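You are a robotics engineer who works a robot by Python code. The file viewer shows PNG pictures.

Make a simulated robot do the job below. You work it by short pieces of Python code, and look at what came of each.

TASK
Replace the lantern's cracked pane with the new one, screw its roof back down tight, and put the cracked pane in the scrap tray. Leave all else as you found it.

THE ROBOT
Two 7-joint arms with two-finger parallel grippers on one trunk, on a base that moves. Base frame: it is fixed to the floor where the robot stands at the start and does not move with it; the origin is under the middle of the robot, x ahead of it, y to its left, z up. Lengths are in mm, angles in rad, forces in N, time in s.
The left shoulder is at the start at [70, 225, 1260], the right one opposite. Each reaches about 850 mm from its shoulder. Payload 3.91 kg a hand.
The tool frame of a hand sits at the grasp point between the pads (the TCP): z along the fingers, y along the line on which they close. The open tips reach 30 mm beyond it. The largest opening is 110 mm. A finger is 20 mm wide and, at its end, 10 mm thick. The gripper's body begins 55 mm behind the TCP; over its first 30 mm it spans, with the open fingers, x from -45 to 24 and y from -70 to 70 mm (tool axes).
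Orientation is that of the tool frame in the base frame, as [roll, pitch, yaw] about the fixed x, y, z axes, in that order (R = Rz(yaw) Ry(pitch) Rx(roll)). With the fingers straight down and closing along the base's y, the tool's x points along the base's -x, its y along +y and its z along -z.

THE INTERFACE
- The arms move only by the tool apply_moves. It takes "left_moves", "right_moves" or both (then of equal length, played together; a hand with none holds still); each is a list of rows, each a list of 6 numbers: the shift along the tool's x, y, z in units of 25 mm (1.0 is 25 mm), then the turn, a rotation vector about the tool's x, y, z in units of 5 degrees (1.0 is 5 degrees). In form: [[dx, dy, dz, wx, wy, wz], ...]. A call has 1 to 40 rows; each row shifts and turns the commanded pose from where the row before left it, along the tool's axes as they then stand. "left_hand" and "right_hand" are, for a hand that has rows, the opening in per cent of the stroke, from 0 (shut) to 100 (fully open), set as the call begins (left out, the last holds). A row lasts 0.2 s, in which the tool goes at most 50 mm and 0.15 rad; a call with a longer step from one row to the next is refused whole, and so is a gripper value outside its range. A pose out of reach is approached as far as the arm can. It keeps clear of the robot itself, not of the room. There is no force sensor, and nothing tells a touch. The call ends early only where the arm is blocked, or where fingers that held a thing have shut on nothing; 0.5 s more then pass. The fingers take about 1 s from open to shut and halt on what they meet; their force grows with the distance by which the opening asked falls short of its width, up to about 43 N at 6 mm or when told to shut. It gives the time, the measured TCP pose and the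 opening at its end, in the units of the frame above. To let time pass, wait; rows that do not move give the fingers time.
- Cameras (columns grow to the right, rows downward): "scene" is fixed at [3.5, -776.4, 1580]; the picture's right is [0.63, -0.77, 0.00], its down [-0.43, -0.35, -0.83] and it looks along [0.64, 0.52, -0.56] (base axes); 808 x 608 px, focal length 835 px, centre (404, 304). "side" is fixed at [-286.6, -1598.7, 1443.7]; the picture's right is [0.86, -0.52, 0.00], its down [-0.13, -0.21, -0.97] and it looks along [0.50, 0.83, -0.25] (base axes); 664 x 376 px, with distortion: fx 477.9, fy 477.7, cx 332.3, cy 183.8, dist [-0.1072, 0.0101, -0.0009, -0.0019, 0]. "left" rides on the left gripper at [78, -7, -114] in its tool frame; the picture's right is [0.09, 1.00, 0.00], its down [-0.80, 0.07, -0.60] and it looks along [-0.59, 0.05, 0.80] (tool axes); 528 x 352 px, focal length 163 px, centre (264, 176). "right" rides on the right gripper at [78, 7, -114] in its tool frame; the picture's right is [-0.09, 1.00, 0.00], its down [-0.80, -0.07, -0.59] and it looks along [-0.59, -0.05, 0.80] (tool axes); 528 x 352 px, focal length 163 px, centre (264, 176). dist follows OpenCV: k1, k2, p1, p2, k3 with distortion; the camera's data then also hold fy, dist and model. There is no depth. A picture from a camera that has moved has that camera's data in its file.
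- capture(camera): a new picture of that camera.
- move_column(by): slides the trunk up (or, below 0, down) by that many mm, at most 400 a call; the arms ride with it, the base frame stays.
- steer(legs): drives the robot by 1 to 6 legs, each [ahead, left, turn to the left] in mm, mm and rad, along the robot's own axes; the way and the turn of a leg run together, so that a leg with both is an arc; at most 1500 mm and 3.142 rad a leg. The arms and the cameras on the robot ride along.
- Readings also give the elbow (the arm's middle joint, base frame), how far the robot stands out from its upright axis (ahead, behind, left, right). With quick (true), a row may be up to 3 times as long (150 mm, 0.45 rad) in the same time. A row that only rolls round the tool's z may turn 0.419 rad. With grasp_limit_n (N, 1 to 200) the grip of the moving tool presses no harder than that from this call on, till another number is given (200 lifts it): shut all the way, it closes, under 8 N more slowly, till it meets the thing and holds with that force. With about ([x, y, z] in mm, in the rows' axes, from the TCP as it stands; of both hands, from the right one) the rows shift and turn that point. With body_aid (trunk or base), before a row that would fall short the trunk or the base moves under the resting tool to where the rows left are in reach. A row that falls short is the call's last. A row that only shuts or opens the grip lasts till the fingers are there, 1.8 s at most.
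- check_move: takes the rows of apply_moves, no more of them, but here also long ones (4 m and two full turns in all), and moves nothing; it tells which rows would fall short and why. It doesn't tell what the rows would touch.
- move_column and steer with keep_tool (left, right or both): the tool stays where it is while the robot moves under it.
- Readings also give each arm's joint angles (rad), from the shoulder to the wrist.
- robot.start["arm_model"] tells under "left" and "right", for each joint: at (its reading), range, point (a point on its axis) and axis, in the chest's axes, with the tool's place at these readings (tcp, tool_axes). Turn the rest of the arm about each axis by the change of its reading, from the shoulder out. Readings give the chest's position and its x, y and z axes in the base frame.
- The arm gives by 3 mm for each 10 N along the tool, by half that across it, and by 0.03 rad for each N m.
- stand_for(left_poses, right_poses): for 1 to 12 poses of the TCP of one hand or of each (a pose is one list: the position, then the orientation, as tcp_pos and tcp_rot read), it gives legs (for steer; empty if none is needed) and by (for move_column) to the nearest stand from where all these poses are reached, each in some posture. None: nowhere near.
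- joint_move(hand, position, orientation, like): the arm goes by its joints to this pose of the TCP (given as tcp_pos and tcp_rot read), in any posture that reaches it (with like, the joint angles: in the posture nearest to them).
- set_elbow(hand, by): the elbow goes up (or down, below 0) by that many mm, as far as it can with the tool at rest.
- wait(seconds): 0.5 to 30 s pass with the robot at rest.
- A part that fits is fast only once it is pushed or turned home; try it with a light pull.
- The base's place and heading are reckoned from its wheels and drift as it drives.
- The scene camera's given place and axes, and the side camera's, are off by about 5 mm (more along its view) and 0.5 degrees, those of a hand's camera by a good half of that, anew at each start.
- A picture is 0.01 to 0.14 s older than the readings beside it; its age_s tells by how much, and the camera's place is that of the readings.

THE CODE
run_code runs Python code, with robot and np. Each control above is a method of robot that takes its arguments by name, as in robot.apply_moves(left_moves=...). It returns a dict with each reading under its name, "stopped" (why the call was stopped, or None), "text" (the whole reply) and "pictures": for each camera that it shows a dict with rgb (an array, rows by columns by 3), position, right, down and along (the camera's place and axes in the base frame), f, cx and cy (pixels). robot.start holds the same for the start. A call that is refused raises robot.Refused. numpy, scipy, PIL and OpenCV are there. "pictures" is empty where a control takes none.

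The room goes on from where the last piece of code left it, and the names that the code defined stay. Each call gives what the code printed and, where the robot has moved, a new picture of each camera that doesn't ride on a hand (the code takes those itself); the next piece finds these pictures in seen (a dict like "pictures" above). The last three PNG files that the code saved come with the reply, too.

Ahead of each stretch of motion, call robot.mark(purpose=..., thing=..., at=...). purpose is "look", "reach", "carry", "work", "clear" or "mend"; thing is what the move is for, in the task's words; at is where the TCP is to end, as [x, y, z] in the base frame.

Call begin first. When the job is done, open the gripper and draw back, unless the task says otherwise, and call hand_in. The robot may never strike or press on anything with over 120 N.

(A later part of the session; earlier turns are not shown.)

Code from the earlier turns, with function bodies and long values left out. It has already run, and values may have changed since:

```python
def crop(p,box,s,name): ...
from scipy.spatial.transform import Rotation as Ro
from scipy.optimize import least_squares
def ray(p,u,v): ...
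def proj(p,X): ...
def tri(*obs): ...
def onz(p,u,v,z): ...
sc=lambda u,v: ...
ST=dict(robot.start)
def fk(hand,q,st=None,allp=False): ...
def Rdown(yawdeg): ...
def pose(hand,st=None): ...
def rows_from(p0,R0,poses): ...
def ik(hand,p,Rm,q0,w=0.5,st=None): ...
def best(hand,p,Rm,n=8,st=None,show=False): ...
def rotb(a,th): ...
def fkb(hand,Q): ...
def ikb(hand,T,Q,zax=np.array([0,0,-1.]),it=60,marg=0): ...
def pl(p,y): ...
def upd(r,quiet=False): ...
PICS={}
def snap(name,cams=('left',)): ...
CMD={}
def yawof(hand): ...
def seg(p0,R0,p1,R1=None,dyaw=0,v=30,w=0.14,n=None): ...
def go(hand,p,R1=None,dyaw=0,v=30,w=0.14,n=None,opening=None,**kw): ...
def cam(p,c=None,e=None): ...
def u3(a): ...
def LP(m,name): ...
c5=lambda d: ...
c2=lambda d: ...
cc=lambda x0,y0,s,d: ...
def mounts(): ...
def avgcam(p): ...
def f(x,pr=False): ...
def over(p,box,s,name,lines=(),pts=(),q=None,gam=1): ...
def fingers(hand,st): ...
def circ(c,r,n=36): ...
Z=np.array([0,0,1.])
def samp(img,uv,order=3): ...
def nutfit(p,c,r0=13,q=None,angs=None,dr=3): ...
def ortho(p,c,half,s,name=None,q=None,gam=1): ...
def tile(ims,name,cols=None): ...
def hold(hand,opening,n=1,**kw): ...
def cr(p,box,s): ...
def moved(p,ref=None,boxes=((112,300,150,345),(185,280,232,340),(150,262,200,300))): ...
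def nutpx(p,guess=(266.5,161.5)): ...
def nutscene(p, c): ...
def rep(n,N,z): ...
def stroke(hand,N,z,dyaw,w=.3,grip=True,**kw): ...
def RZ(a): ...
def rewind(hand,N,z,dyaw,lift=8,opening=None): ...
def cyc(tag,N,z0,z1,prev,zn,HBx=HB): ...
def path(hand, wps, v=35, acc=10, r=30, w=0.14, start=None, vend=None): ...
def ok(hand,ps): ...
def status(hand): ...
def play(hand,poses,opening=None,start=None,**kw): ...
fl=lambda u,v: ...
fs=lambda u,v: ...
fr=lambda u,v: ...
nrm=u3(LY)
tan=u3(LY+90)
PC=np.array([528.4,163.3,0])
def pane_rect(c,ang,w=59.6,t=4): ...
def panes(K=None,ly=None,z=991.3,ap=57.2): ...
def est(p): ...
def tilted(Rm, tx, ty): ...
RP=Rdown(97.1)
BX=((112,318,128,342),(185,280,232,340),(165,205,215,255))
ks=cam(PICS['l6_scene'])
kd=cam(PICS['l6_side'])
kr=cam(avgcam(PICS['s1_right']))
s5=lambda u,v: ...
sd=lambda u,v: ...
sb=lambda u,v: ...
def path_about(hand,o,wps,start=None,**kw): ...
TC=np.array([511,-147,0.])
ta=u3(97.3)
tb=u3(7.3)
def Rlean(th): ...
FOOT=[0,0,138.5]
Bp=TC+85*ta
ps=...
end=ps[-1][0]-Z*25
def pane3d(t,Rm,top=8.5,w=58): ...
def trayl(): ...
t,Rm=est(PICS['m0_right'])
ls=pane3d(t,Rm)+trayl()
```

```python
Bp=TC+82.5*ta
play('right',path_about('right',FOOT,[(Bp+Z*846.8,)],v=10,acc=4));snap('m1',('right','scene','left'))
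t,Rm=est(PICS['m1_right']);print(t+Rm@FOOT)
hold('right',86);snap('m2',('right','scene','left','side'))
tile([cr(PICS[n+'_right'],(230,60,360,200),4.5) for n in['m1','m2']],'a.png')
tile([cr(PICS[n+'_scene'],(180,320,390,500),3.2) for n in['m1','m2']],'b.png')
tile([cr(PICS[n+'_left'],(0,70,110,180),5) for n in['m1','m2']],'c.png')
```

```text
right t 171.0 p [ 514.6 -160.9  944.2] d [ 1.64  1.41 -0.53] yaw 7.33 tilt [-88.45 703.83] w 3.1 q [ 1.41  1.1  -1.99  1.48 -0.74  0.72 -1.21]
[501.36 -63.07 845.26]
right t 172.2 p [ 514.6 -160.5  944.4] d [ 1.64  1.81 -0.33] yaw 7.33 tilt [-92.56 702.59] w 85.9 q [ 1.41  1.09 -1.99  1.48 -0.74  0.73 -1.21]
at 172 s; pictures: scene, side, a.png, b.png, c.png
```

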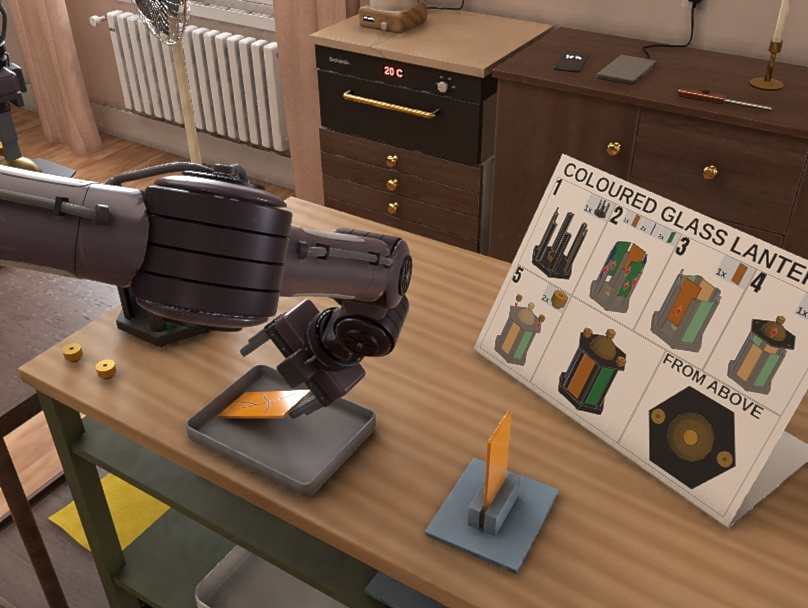

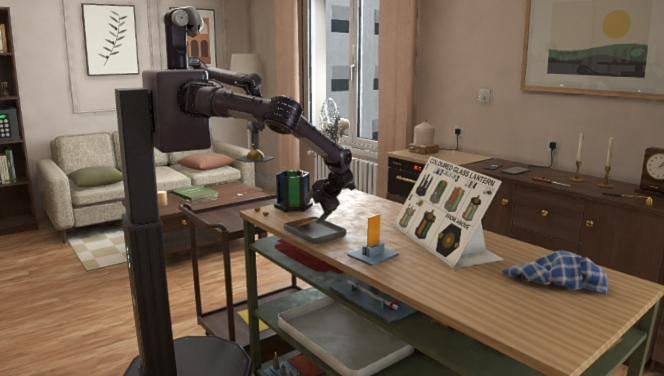

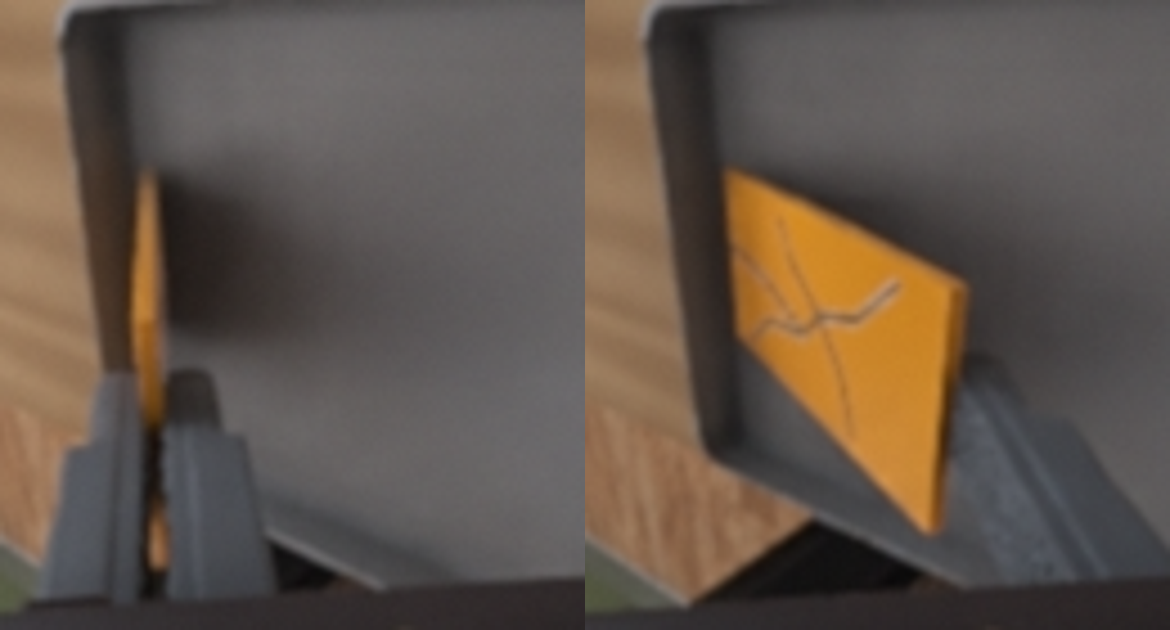

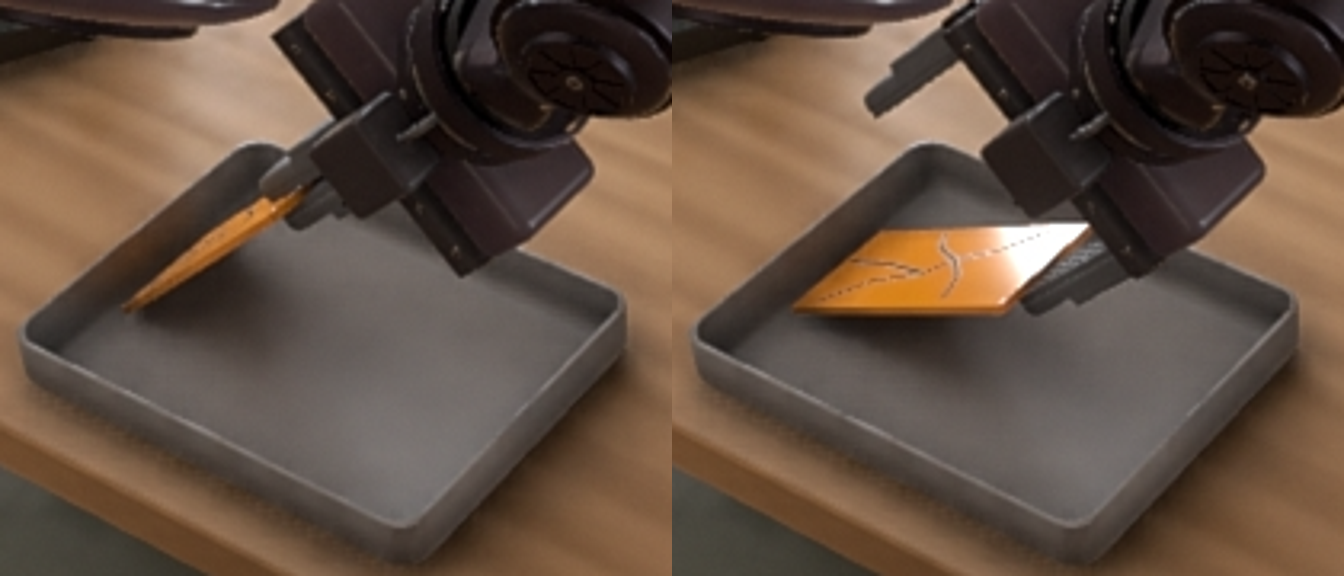

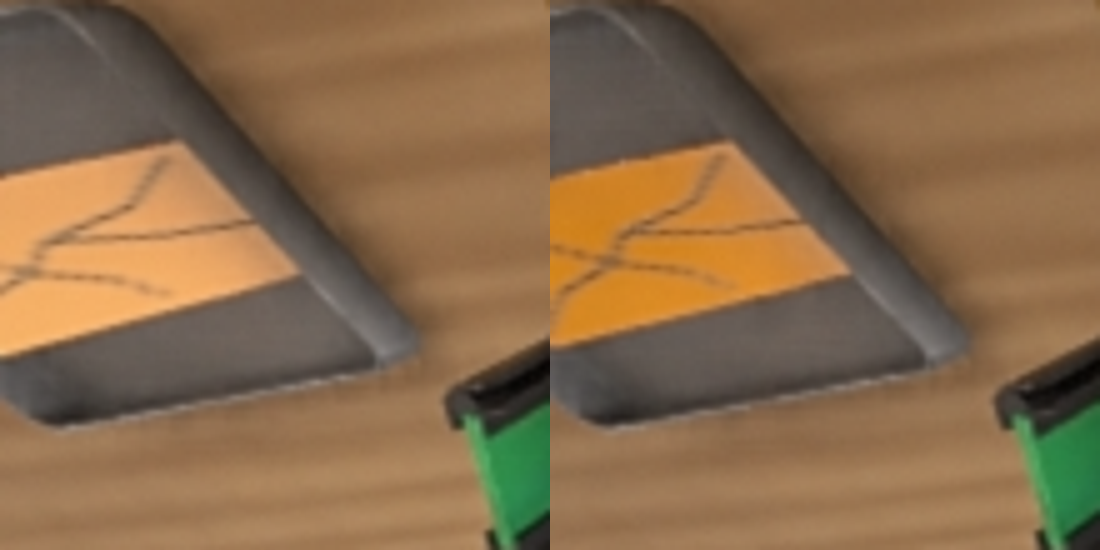

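```python
p0,R0=CMD['right']
ps=[]
for dz in [3,9,17,25,32,37,39.5]:
    back=np.sqrt(130**2-(58-dz)**2)-np.sqrt(130**2-58**2);ps.append((p0-Z*dz-ta*back,R0))
for b in [3,7,11,14]: ps.append((ps[6][0]-ta*b,R0))
play('right',ps);snap('m3',('right','scene','left','side'))
tile([cr(PICS['m3_right'],(230,40,370,200),4.5),cr(PICS['m3_scene'],(180,320,390,500),3.6)],'a.png')
crop(PICS['m3_right'],(0,0,528,352),2,'b.png')
```

```text
right t 174.7 p [ 517.6 -186.8  903.7] d [ 1.29  1.63 -1.53] yaw 7.33 tilt [-92.56 702.59] w 85.8 q [ 1.33  1.03 -2.02  1.31 -0.69  0.8  -1.28]
at 175 s; pictures: scene, side, a.png, b.png
```

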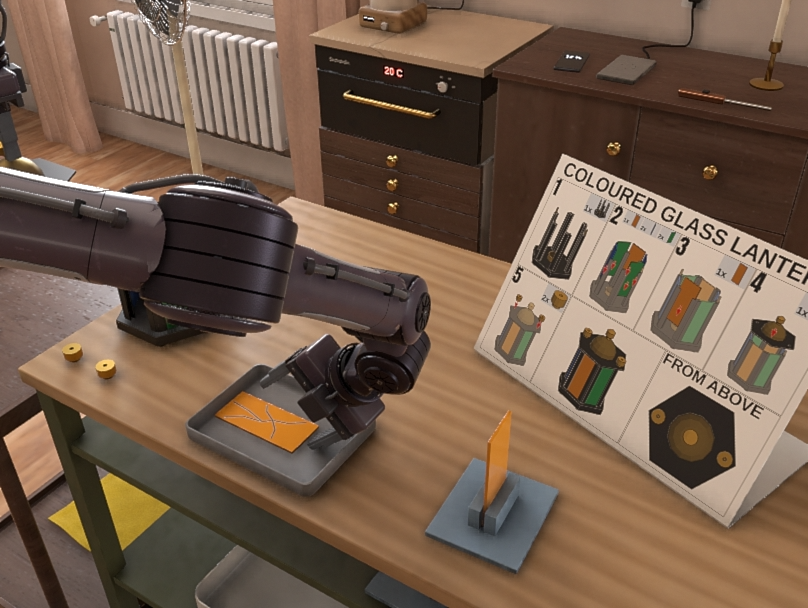

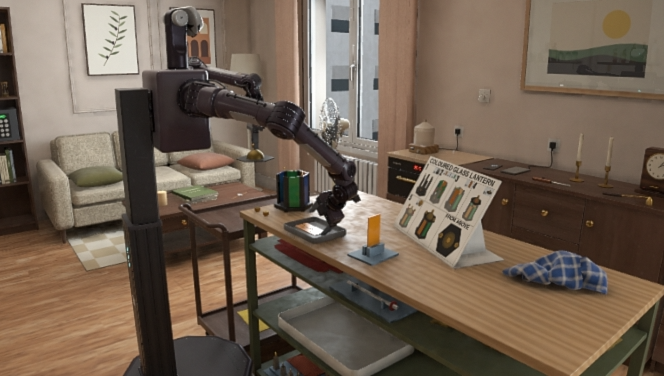

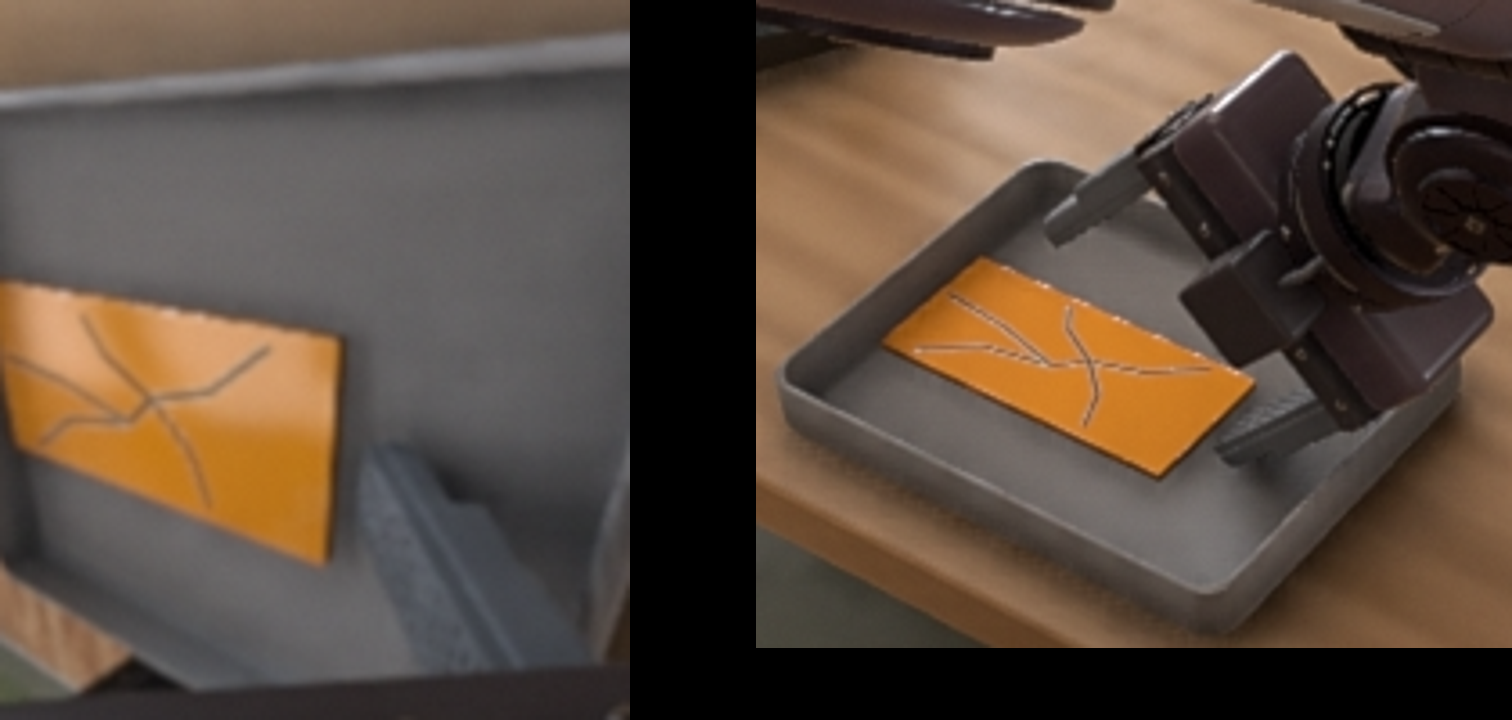

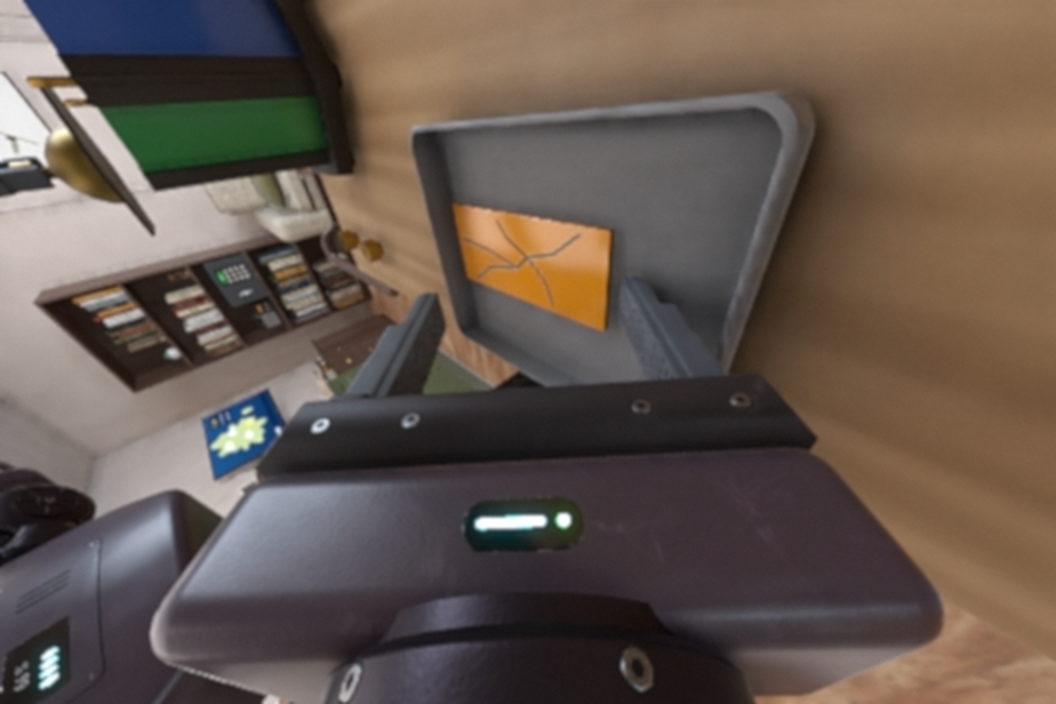

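```python
NP=np.array([569.4,-434,0]);NY=10.7
CMD['right']=(CMD['right'][0]+[1.2,1.3,-1.0],CMD['right'][1])
p0,R0=CMD['right']
ps=path('right',[(p0+Z*50-ta*10,),([538,-265,1045],Rlean(75)),([558,-370,1050],Rdown(NY))],v=36,acc=11,r=40)
ps2=path('right',[(NP+Z*1030,)],start=ps[-1],acc=10)
ps3=seg(*ps2[-1],NP+Z*984);ps4=path('right',[(NP+Z*1050,),([540,-200,1150],None,50),(PC+Z*1160,RP)],start=ps3[-1],v=100,acc=50,w=.3)
if ok('right',ps+ps2+ps3+ps4):
    robot.mark(purpose='reach',thing="new pane",at=[569.4,-434,984])
    play('right',ps,opening=24);snap('n0',('right','scene','side'))
    play('right',ps2);snap('n1',('right','scene','side'))
    ls=[pane_rect(NP+Z*976,NY+90,58),pane_rect(NP+Z*876,NY+90,58)]
    over(PICS['n0_right'],(220,50,400,200),6,'a.png',ls);over(PICS['n1_right'],(190,50,340,200),6,'b.png',ls+fingers('right',ST))
```

```text
27 every row is in reach
right t 177.4 p [ 560.1 -370.4 1049.4] d [ 2.1 -0.4 -0.6] yaw 10.94 tilt [-4.8   3.75] w 25.7 q [ 1.95  1.1  -2.22  1.37 -1.3   0.23 -1.52]
right t 179.2 p [ 570.4 -433.4 1028. ] d [ 1.   0.6 -2. ] yaw 10.94 tilt [-7.14  5.33] w 22.8 q [ 1.85  1.04 -2.26  1.08 -1.24  0.33 -1.71]
at 179 s; pictures: scene, side, a.png, b.png
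```

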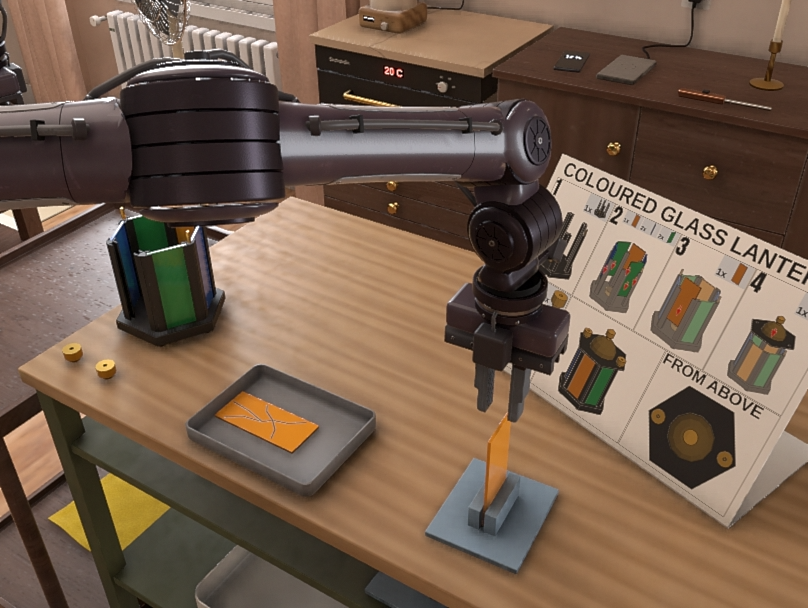

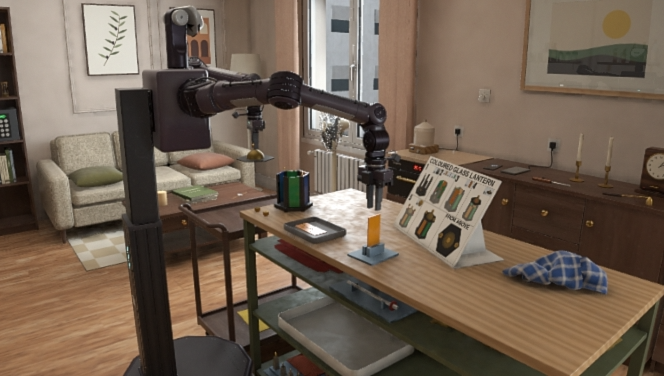

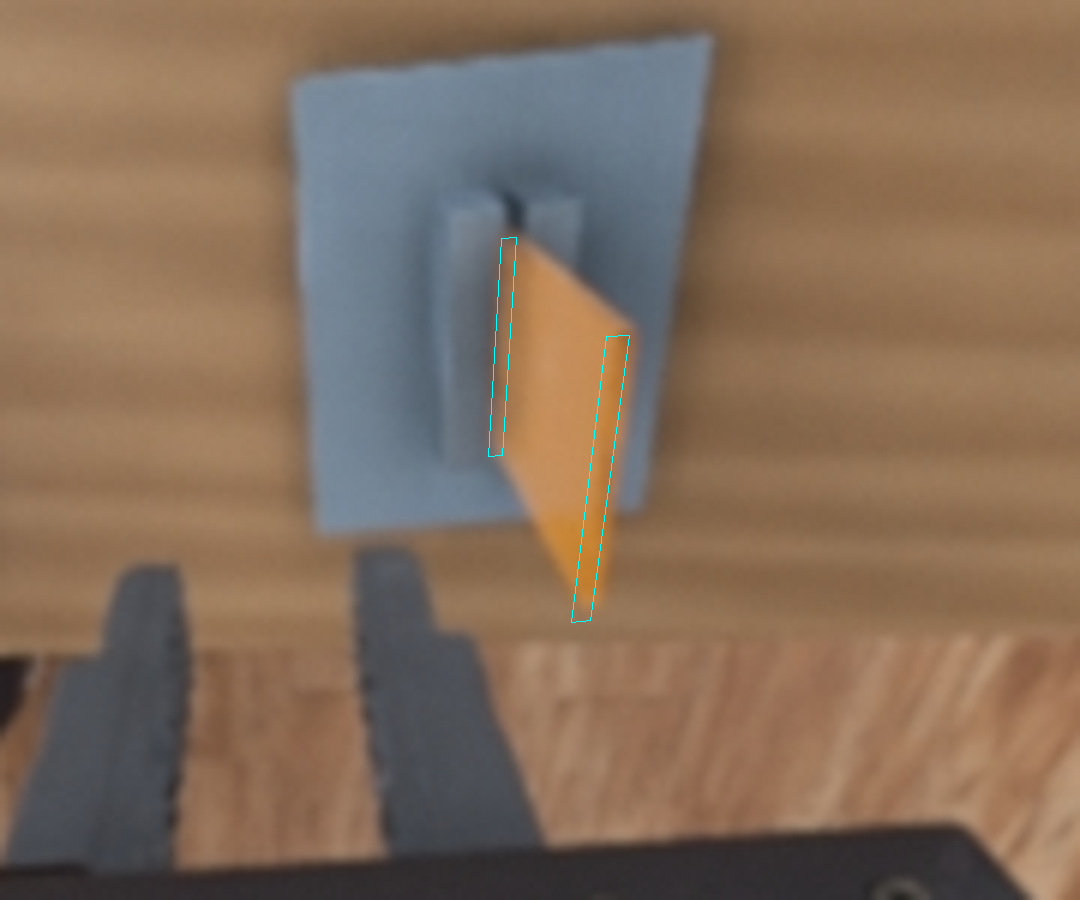

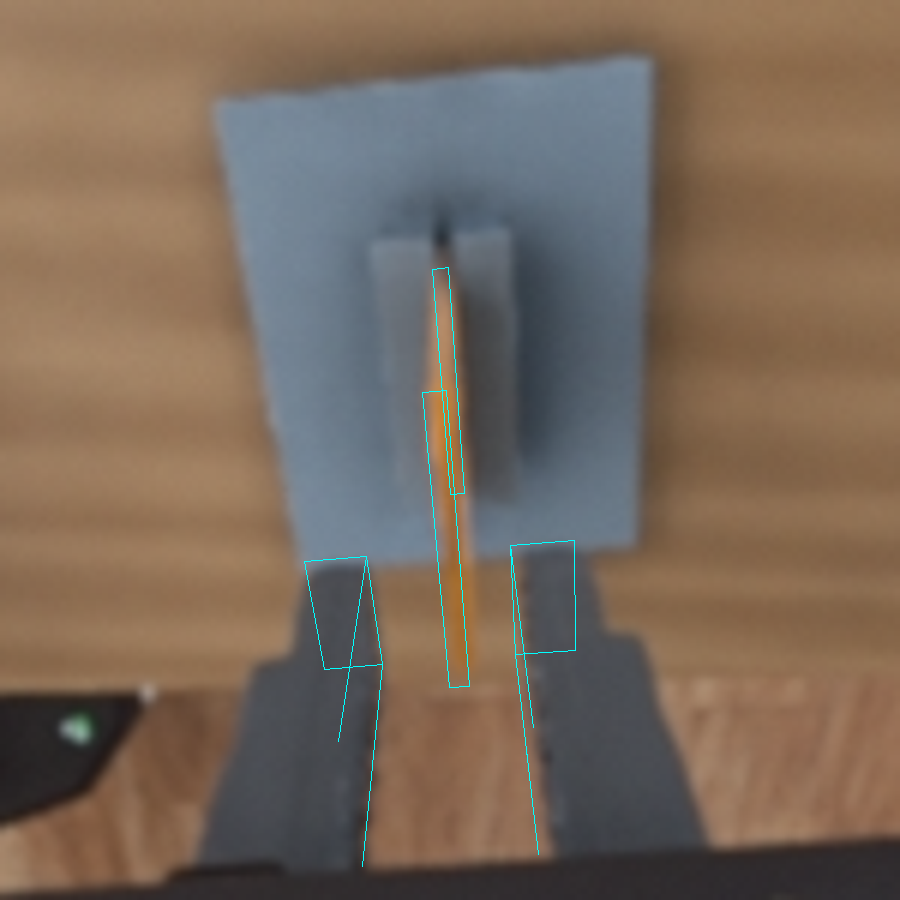

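```python
t,Rm=est(PICS['n1_right']);print(t,Rm[:2,2]*1000)
NP=np.array([571.5,-433.6,0])
CMD['right']=(t,tilted(Rdown(10.9),-6,4.5))
play('right',path('right',[(NP+Z*1010,Rdown(NY)),(NP+Z*984.3,)],v=14,acc=8,r=3),opening=18);snap('n2',('right','scene'))
hold('right',0,grasp_limit_n=30);snap('n3',('right','scene'))
HBX=((420,500,470,560),(520,470,565,530))
print(moved(PICS['n3_scene'],PICS['k0_scene'],HBX))
robot.mark(purpose='carry',thing="new pane, to the lantern's empty slots",at=[528.4,162,1000])
play('right',path('right',[(NP+Z*1030,)],v=12,acc=5));snap('n4',('right','scene'));print(moved(PICS['n4_scene'],PICS['k0_scene'],HBX))
tile([cr(PICS[n+'_right'],(230,80,300,200),5) for n in['n2','n3','n4','l6']],'a.png')
tile([cr(PICS[n+'_scene'],(420,340,570,580),3.5) for n in['n3','n4']],'b.png')
```

```text
[ 569.46 -433.6  1028.33] [-7.4   5.11]
right t 180.6 p [ 571.7 -434.   984.7] d [ 0.2 -0.4  0.4] yaw 10.37 tilt [ 8.52 -2.09] w 18.2 q [ 1.74  1.03 -2.24  1.06 -1.13  0.32 -1.67]
right t 182.1 p [ 572.1 -434.5  984.3] d [ 0.6 -0.9  0. ] yaw 10.37 tilt [ 8.16 -0.13] w 2.9 q [ 1.74  1.02 -2.24  1.06 -1.13  0.33 -1.67]
[-0.62 -0.35 -0.61 -0.12]
right t 183.6 p [ 571.3 -434.5 1031.2] d [-0.2 -0.9  1.2] yaw 10.37 tilt [ 8.52 -2.09] w 2.9 q [ 1.85  1.05 -2.24  1.09 -1.24  0.31 -1.71]
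[-0.66 -0.35 -0.61 -0.1 ]
at 184 s; pictures: scene, side, a.png, b.png
```

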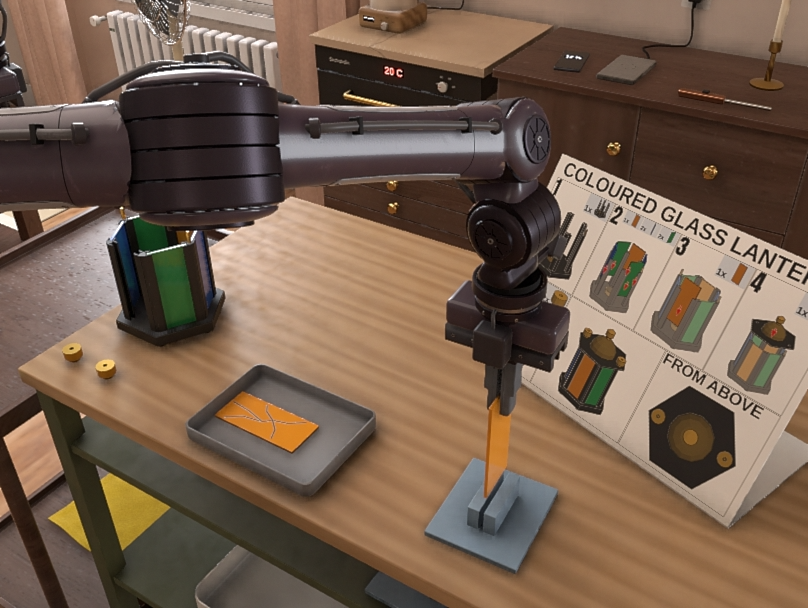

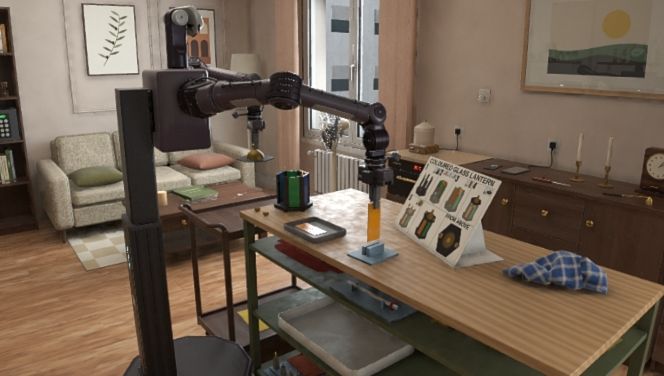

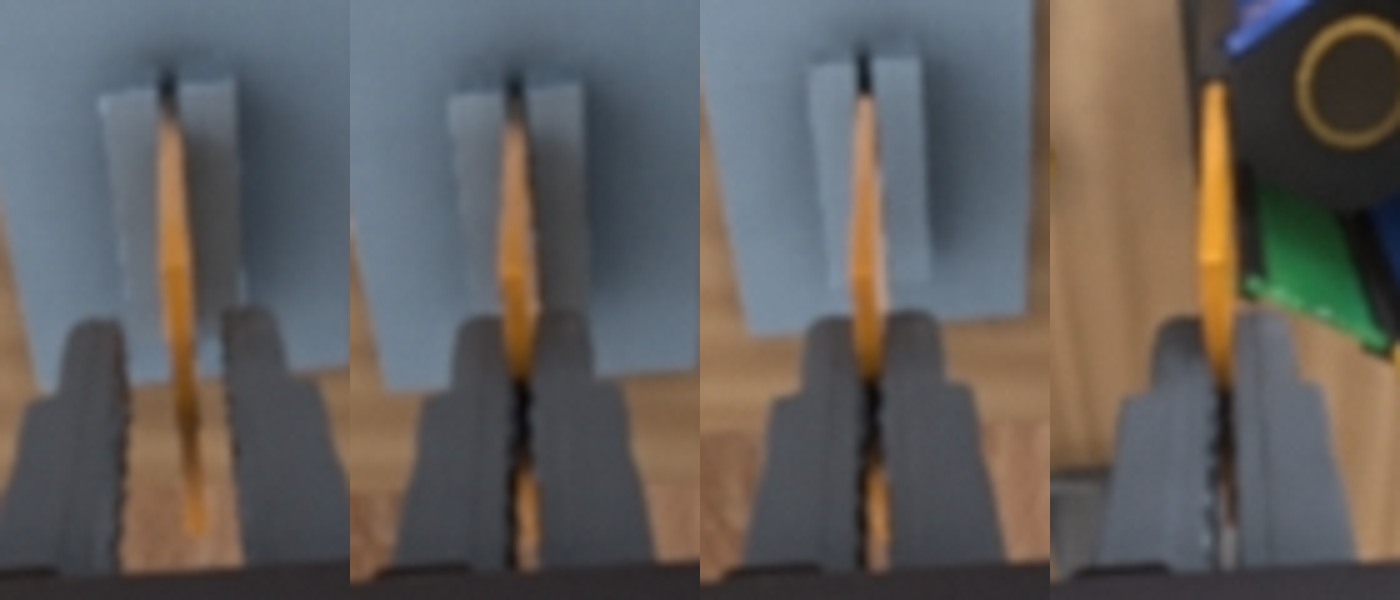

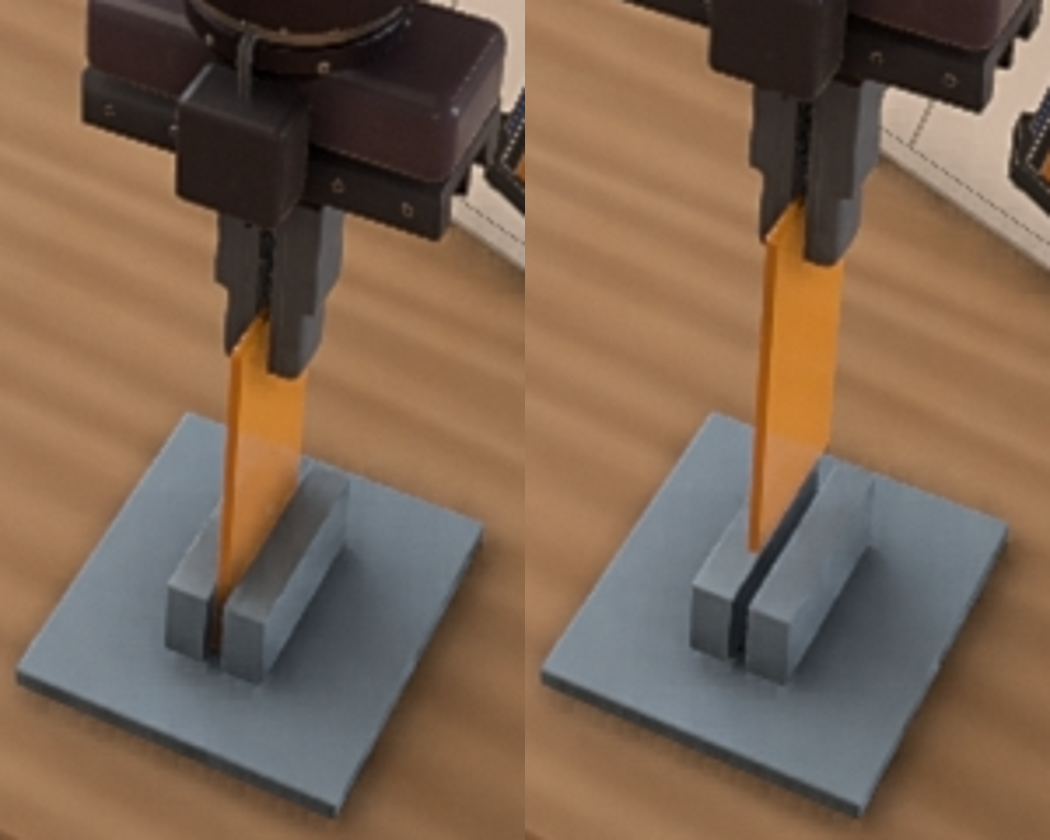

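```python
Rin=tilted(RP,*(7*tan[:2]))
ps=path('right',[([560,-380,1090],None,12),(PC-60*tan+Z*1165,Rin),(PC-.4*tan+Z*1160,),(PC-.4*tan+Z*1140,)],v=40,acc=9,r=40)
if ok('right',ps):
    play('right',ps);snap('o0',('right','scene','left','side'))
    tile([cr(PICS[n+'_right'],(240,75,290,155),10) for n in['o0','l6']],'a.png')
    tile([cr(PICS[n+'_scene'],(85,140,165,275),7) for n in['o0','l6']],'b.png')
    tile([cr(PICS[n+'_left'],(0,120,160,220),6) for n in['o0','l6']],'c.png',1)
```

```text
21 every row is in reach
right t 188.8 p [ 529.3  162.4 1139.7] d [ 0.85 -0.5  -0.3 ] yaw 96.72 tilt [7.07 4.86] w 2.9 q [ 2.06 -0.01 -1.96  1.49 -1.2   0.51 -1.76]
at 189 s; pictures: scene, side, a.png, b.png, c.png
```

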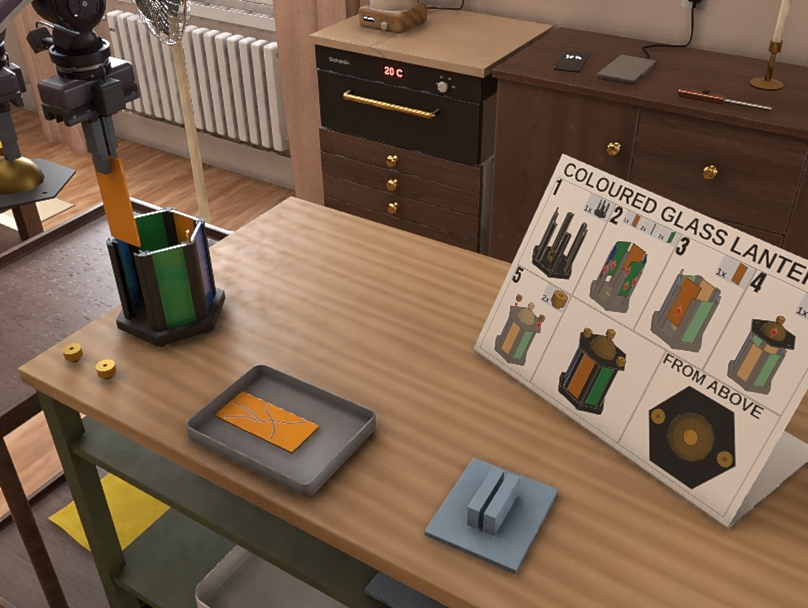

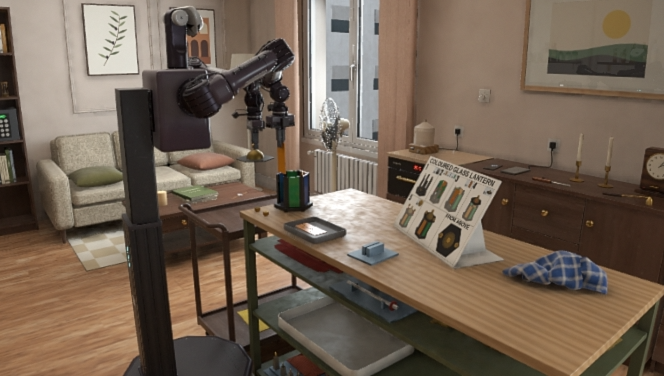

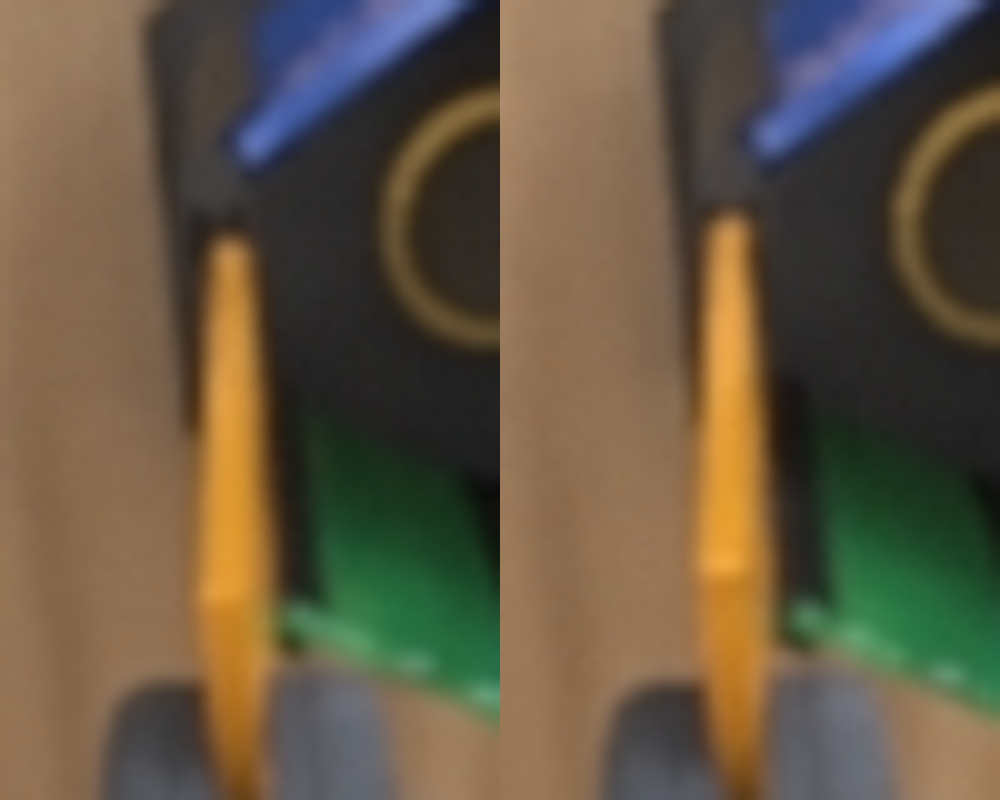

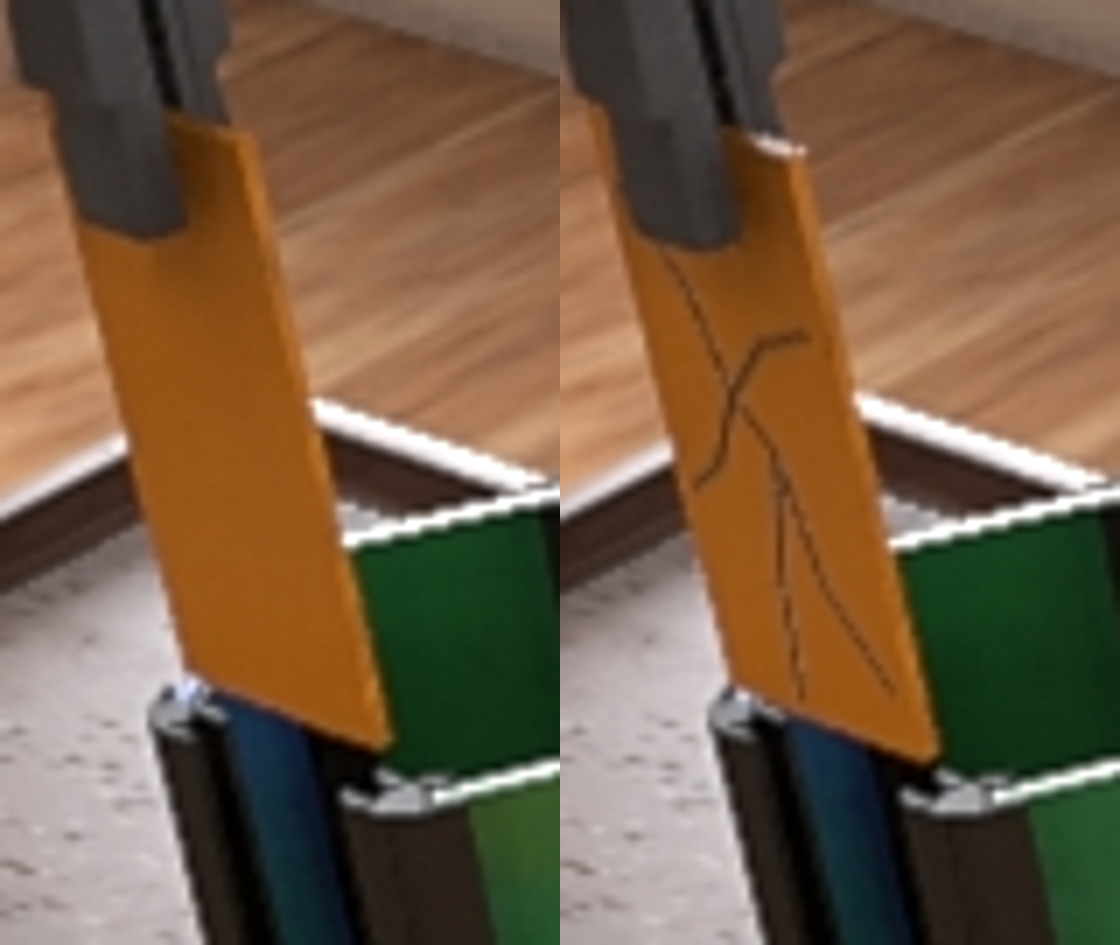

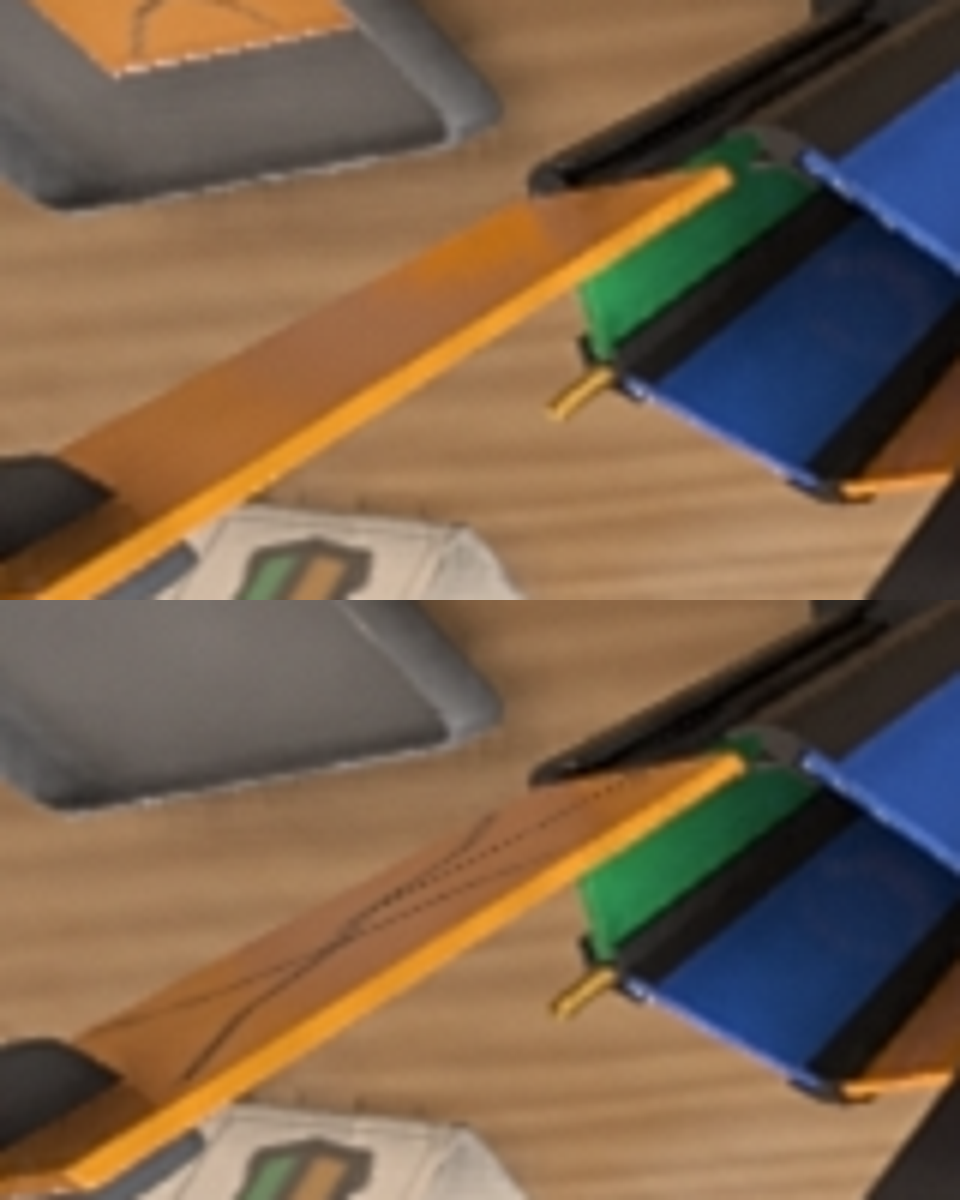

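```python
KL=cam(avgcam(PICS['k0_left']));KS=cam(PICS['k0_scene']);KD=cam(PICS['k0_side'])
def edge_pts(img,q,A,B,n=30,half=2.5,minc=25):
    X=A+(B-A)*np.linspace(0,1,n)[:,None];uv=proj(q,X);d=uv[-1]-uv[0];d/=np.linalg.norm(d);nn=np.array([-d[1],d[0]])
    ts=np.arange(-half,half+.01,.1);v=samp(img,uv[:,None]+ts[None,:,None]*nn)
    g=np.linalg.norm(np.gradient(v,axis=1),axis=2)*10
    k=g.argmax(1);out=[]
    for i in range(n):
        if 2<k[i]<len(ts)-3 and g[i,k[i]]>minc:
            w=np.clip(g[i]-.6*g[i,k[i]],0,None)*(np.abs(ts-ts[k[i]])<1.2);out.append(uv[i]+nn*(w*ts).sum()/w.sum())
    return np.array(out)
def ldist(q,A,B,pts):
    a,b=proj(q,np.array([A,B]));d=(b-a)/np.linalg.norm(b-a);return (pts-a)@np.array([-d[1],d[0]])
PW=58.
def pp(x,n,t,h): # x: foot centre (n,t,z), lean of top along n,t (mrad), yaw (mrad)
    F=np.array([nrm,tan,Z]).T
    return PC+F@(x[:3]+Ro.from_rotvec(np.array([-x[4],x[3],x[5]])/1000).as_matrix()@np.array([n,t,h]))
h=PW/2
ED=[('scene',(-2,h,10),(-2,h,95),50),('scene',(2,-h,10),(2,-h,122),60),('scene',(-2,-18,0),(-2,18,0),25),
    ('left',(-2,-h,16),(-2,-h,85),40),('left',(2,h,10),(2,h,115),70),('left',(-2,h,12),(-2,h,115),70),('left',(-2,-15,0),(-2,15,0),20)]
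def panefit(n,x0,show=None):
    x=np.array(x0,float);Q={'scene':KS,'left':KL}
    for half in(2.5,2,1.5):
        E=[edge_pts(PICS[n+'_'+c]['rgb'],Q[c],pp(x,*a),pp(x,*b),k,half,12) for c,a,b,k in ED]
        f=lambda y:np.concatenate([ldist(Q[c],pp(y,*a),pp(y,*b),e) for (c,a,b,k),e in zip(ED,E) if len(e)]+[y[5:]/15])
        s=least_squares(f,x,loss='soft_l1',f_scale=.2);x=s.x
    print(n,x,'rms %.2f'%s.fun.std(),[len(e) for e in E],np.array([np.median(ldist(Q[c],pp(x,*a),pp(x,*b),e)) for (c,a,b,k),e in zip(ED,E) if len(e)]),'sd',np.sqrt(np.diag(np.linalg.inv(s.jac.T@s.jac)))*.2)
    return x
x5=panefit('l5',[0,0,985,0,0,0]);x6=panefit('l6',[0,0,1000,0,0,0]);xo=panefit('o0',[3,0,1002,-3,0,0])
print(moved(PICS['o0_left'],PICS['l6_left'],((140,110,200,190),(100,50,170,85))),moved(PICS['o0_scene'],PICS['l6_scene'],BX))
print('right cam lantern shift',moved(PICS['o0_right'],PICS['l6_right'],((262,78,280,94),(277,82,305,112),(270,128,295,150))))
```

```text
l5 [  1.3   -1.43 984.62 -14.01  29.28   4.14] rms 0.48 [43, 53, 22, 27, 70, 70, 20] [ 0.51 -0.67  0.   -0.55  0.09 -0.    0.04] sd [0.08 0.17 0.14 0.73 2.19 2.07]
l6 [  0.83  -1.41 998.01 -15.55  35.74  11.24] rms 0.40 [42, 36, 21, 32, 70, 70, 20] [ 0.28 -0.55  0.03 -0.17  0.15 -0.04  0.05] sd [0.06 0.15 0.13 0.85 2.53 1.  ]
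o0 [   2.46   -4.03 1001.12  -18.14   37.49    1.79] rms 0.43 [39, 41, 25, 40, 70, 70, 20] [ 0.27 -0.73  0.04 -0.14  0.16 -0.04 -0.02] sd [0.05 0.15 0.14 0.75 2.14 0.89]
[-0.11 -0.1  -0.1  -0.16] [-0.01  0.    0.01  0.01  0.01  0.  ]
right cam lantern shift [-1.51  0.42 -1.34  0.32 -0.95 -0.36]
at 189 s; pictures: none, as the robot has not moved
```

```python
def nudge(hand,o,d,dyaw=0,tilt=(0,0),n=3):
    p0,R0=CMD[hand];o=np.array(o,float);R1=tilted(RZ(dyaw)@R0,*tilt)
    return play(hand,[(p-Rm@o,Rm) for p,Rm in seg(p0+R0@o,R0,p0+R0@o+d,R1,n=n)])
nudge('right',FOOT,-1.9*nrm+2.2*tan-7.3*Z,dyaw=.42);snap('o1',('right','scene','left'))
x1=panefit('o1',xo+[-1.9,2.2,-7.3,0,0,7])
print('right cam lantern shift',moved(PICS['o1_right'],PICS['l6_right'],((262,78,280,94),(277,82,305,112),(270,128,295,150))),moved(PICS['l5_right'],PICS['l6_right'],((262,78,280,94),(277,82,305,112),(270,128,295,150))))
def crg(p,box,s,gam=.6):
    q=dict(p);q['rgb']=(255*(p['rgb']/255.)**gam).astype(np.uint8);return cr(q,box,s)
tile([crg(PICS[n+'_right'],(250,80,280,120),14) for n in['l6','o1','l5']],'a.png')
tile([crg(PICS[n+'_scene'],(100,220,155,265),9) for n in['l6','o1','l5']],'b.png')
tile([crg(PICS[n+'_left'],(80,133,140,160),14) for n in['l6','o1','l5']],'c.png',1)
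```

```text
right t 189.6 p [ 526.7  163.3 1131.5] d [ 0.4  -1.55 -1.2 ] yaw 97.12 tilt [5.3  2.68] w 2.9 q [ 2.05 -0.02 -1.97  1.49 -1.2   0.5  -1.75]
o1 [  0.58  -2.02 993.59 -18.01  38.23   9.94] rms 0.41 [34, 43, 25, 40, 70, 70, 20] [ 0.45 -0.54  0.02 -0.17  0.16 -0.04 -0.01] sd [0.05 0.16 0.13 0.73 2.13 0.96]
right cam lantern shift [-0.48  2.39 -0.03  1.76  0.01  2.1 ] [-0.5   1.56  0.51  0.94  0.2   2.95]
at 190 s; pictures: scene, side, a.png, b.png, c.png
```

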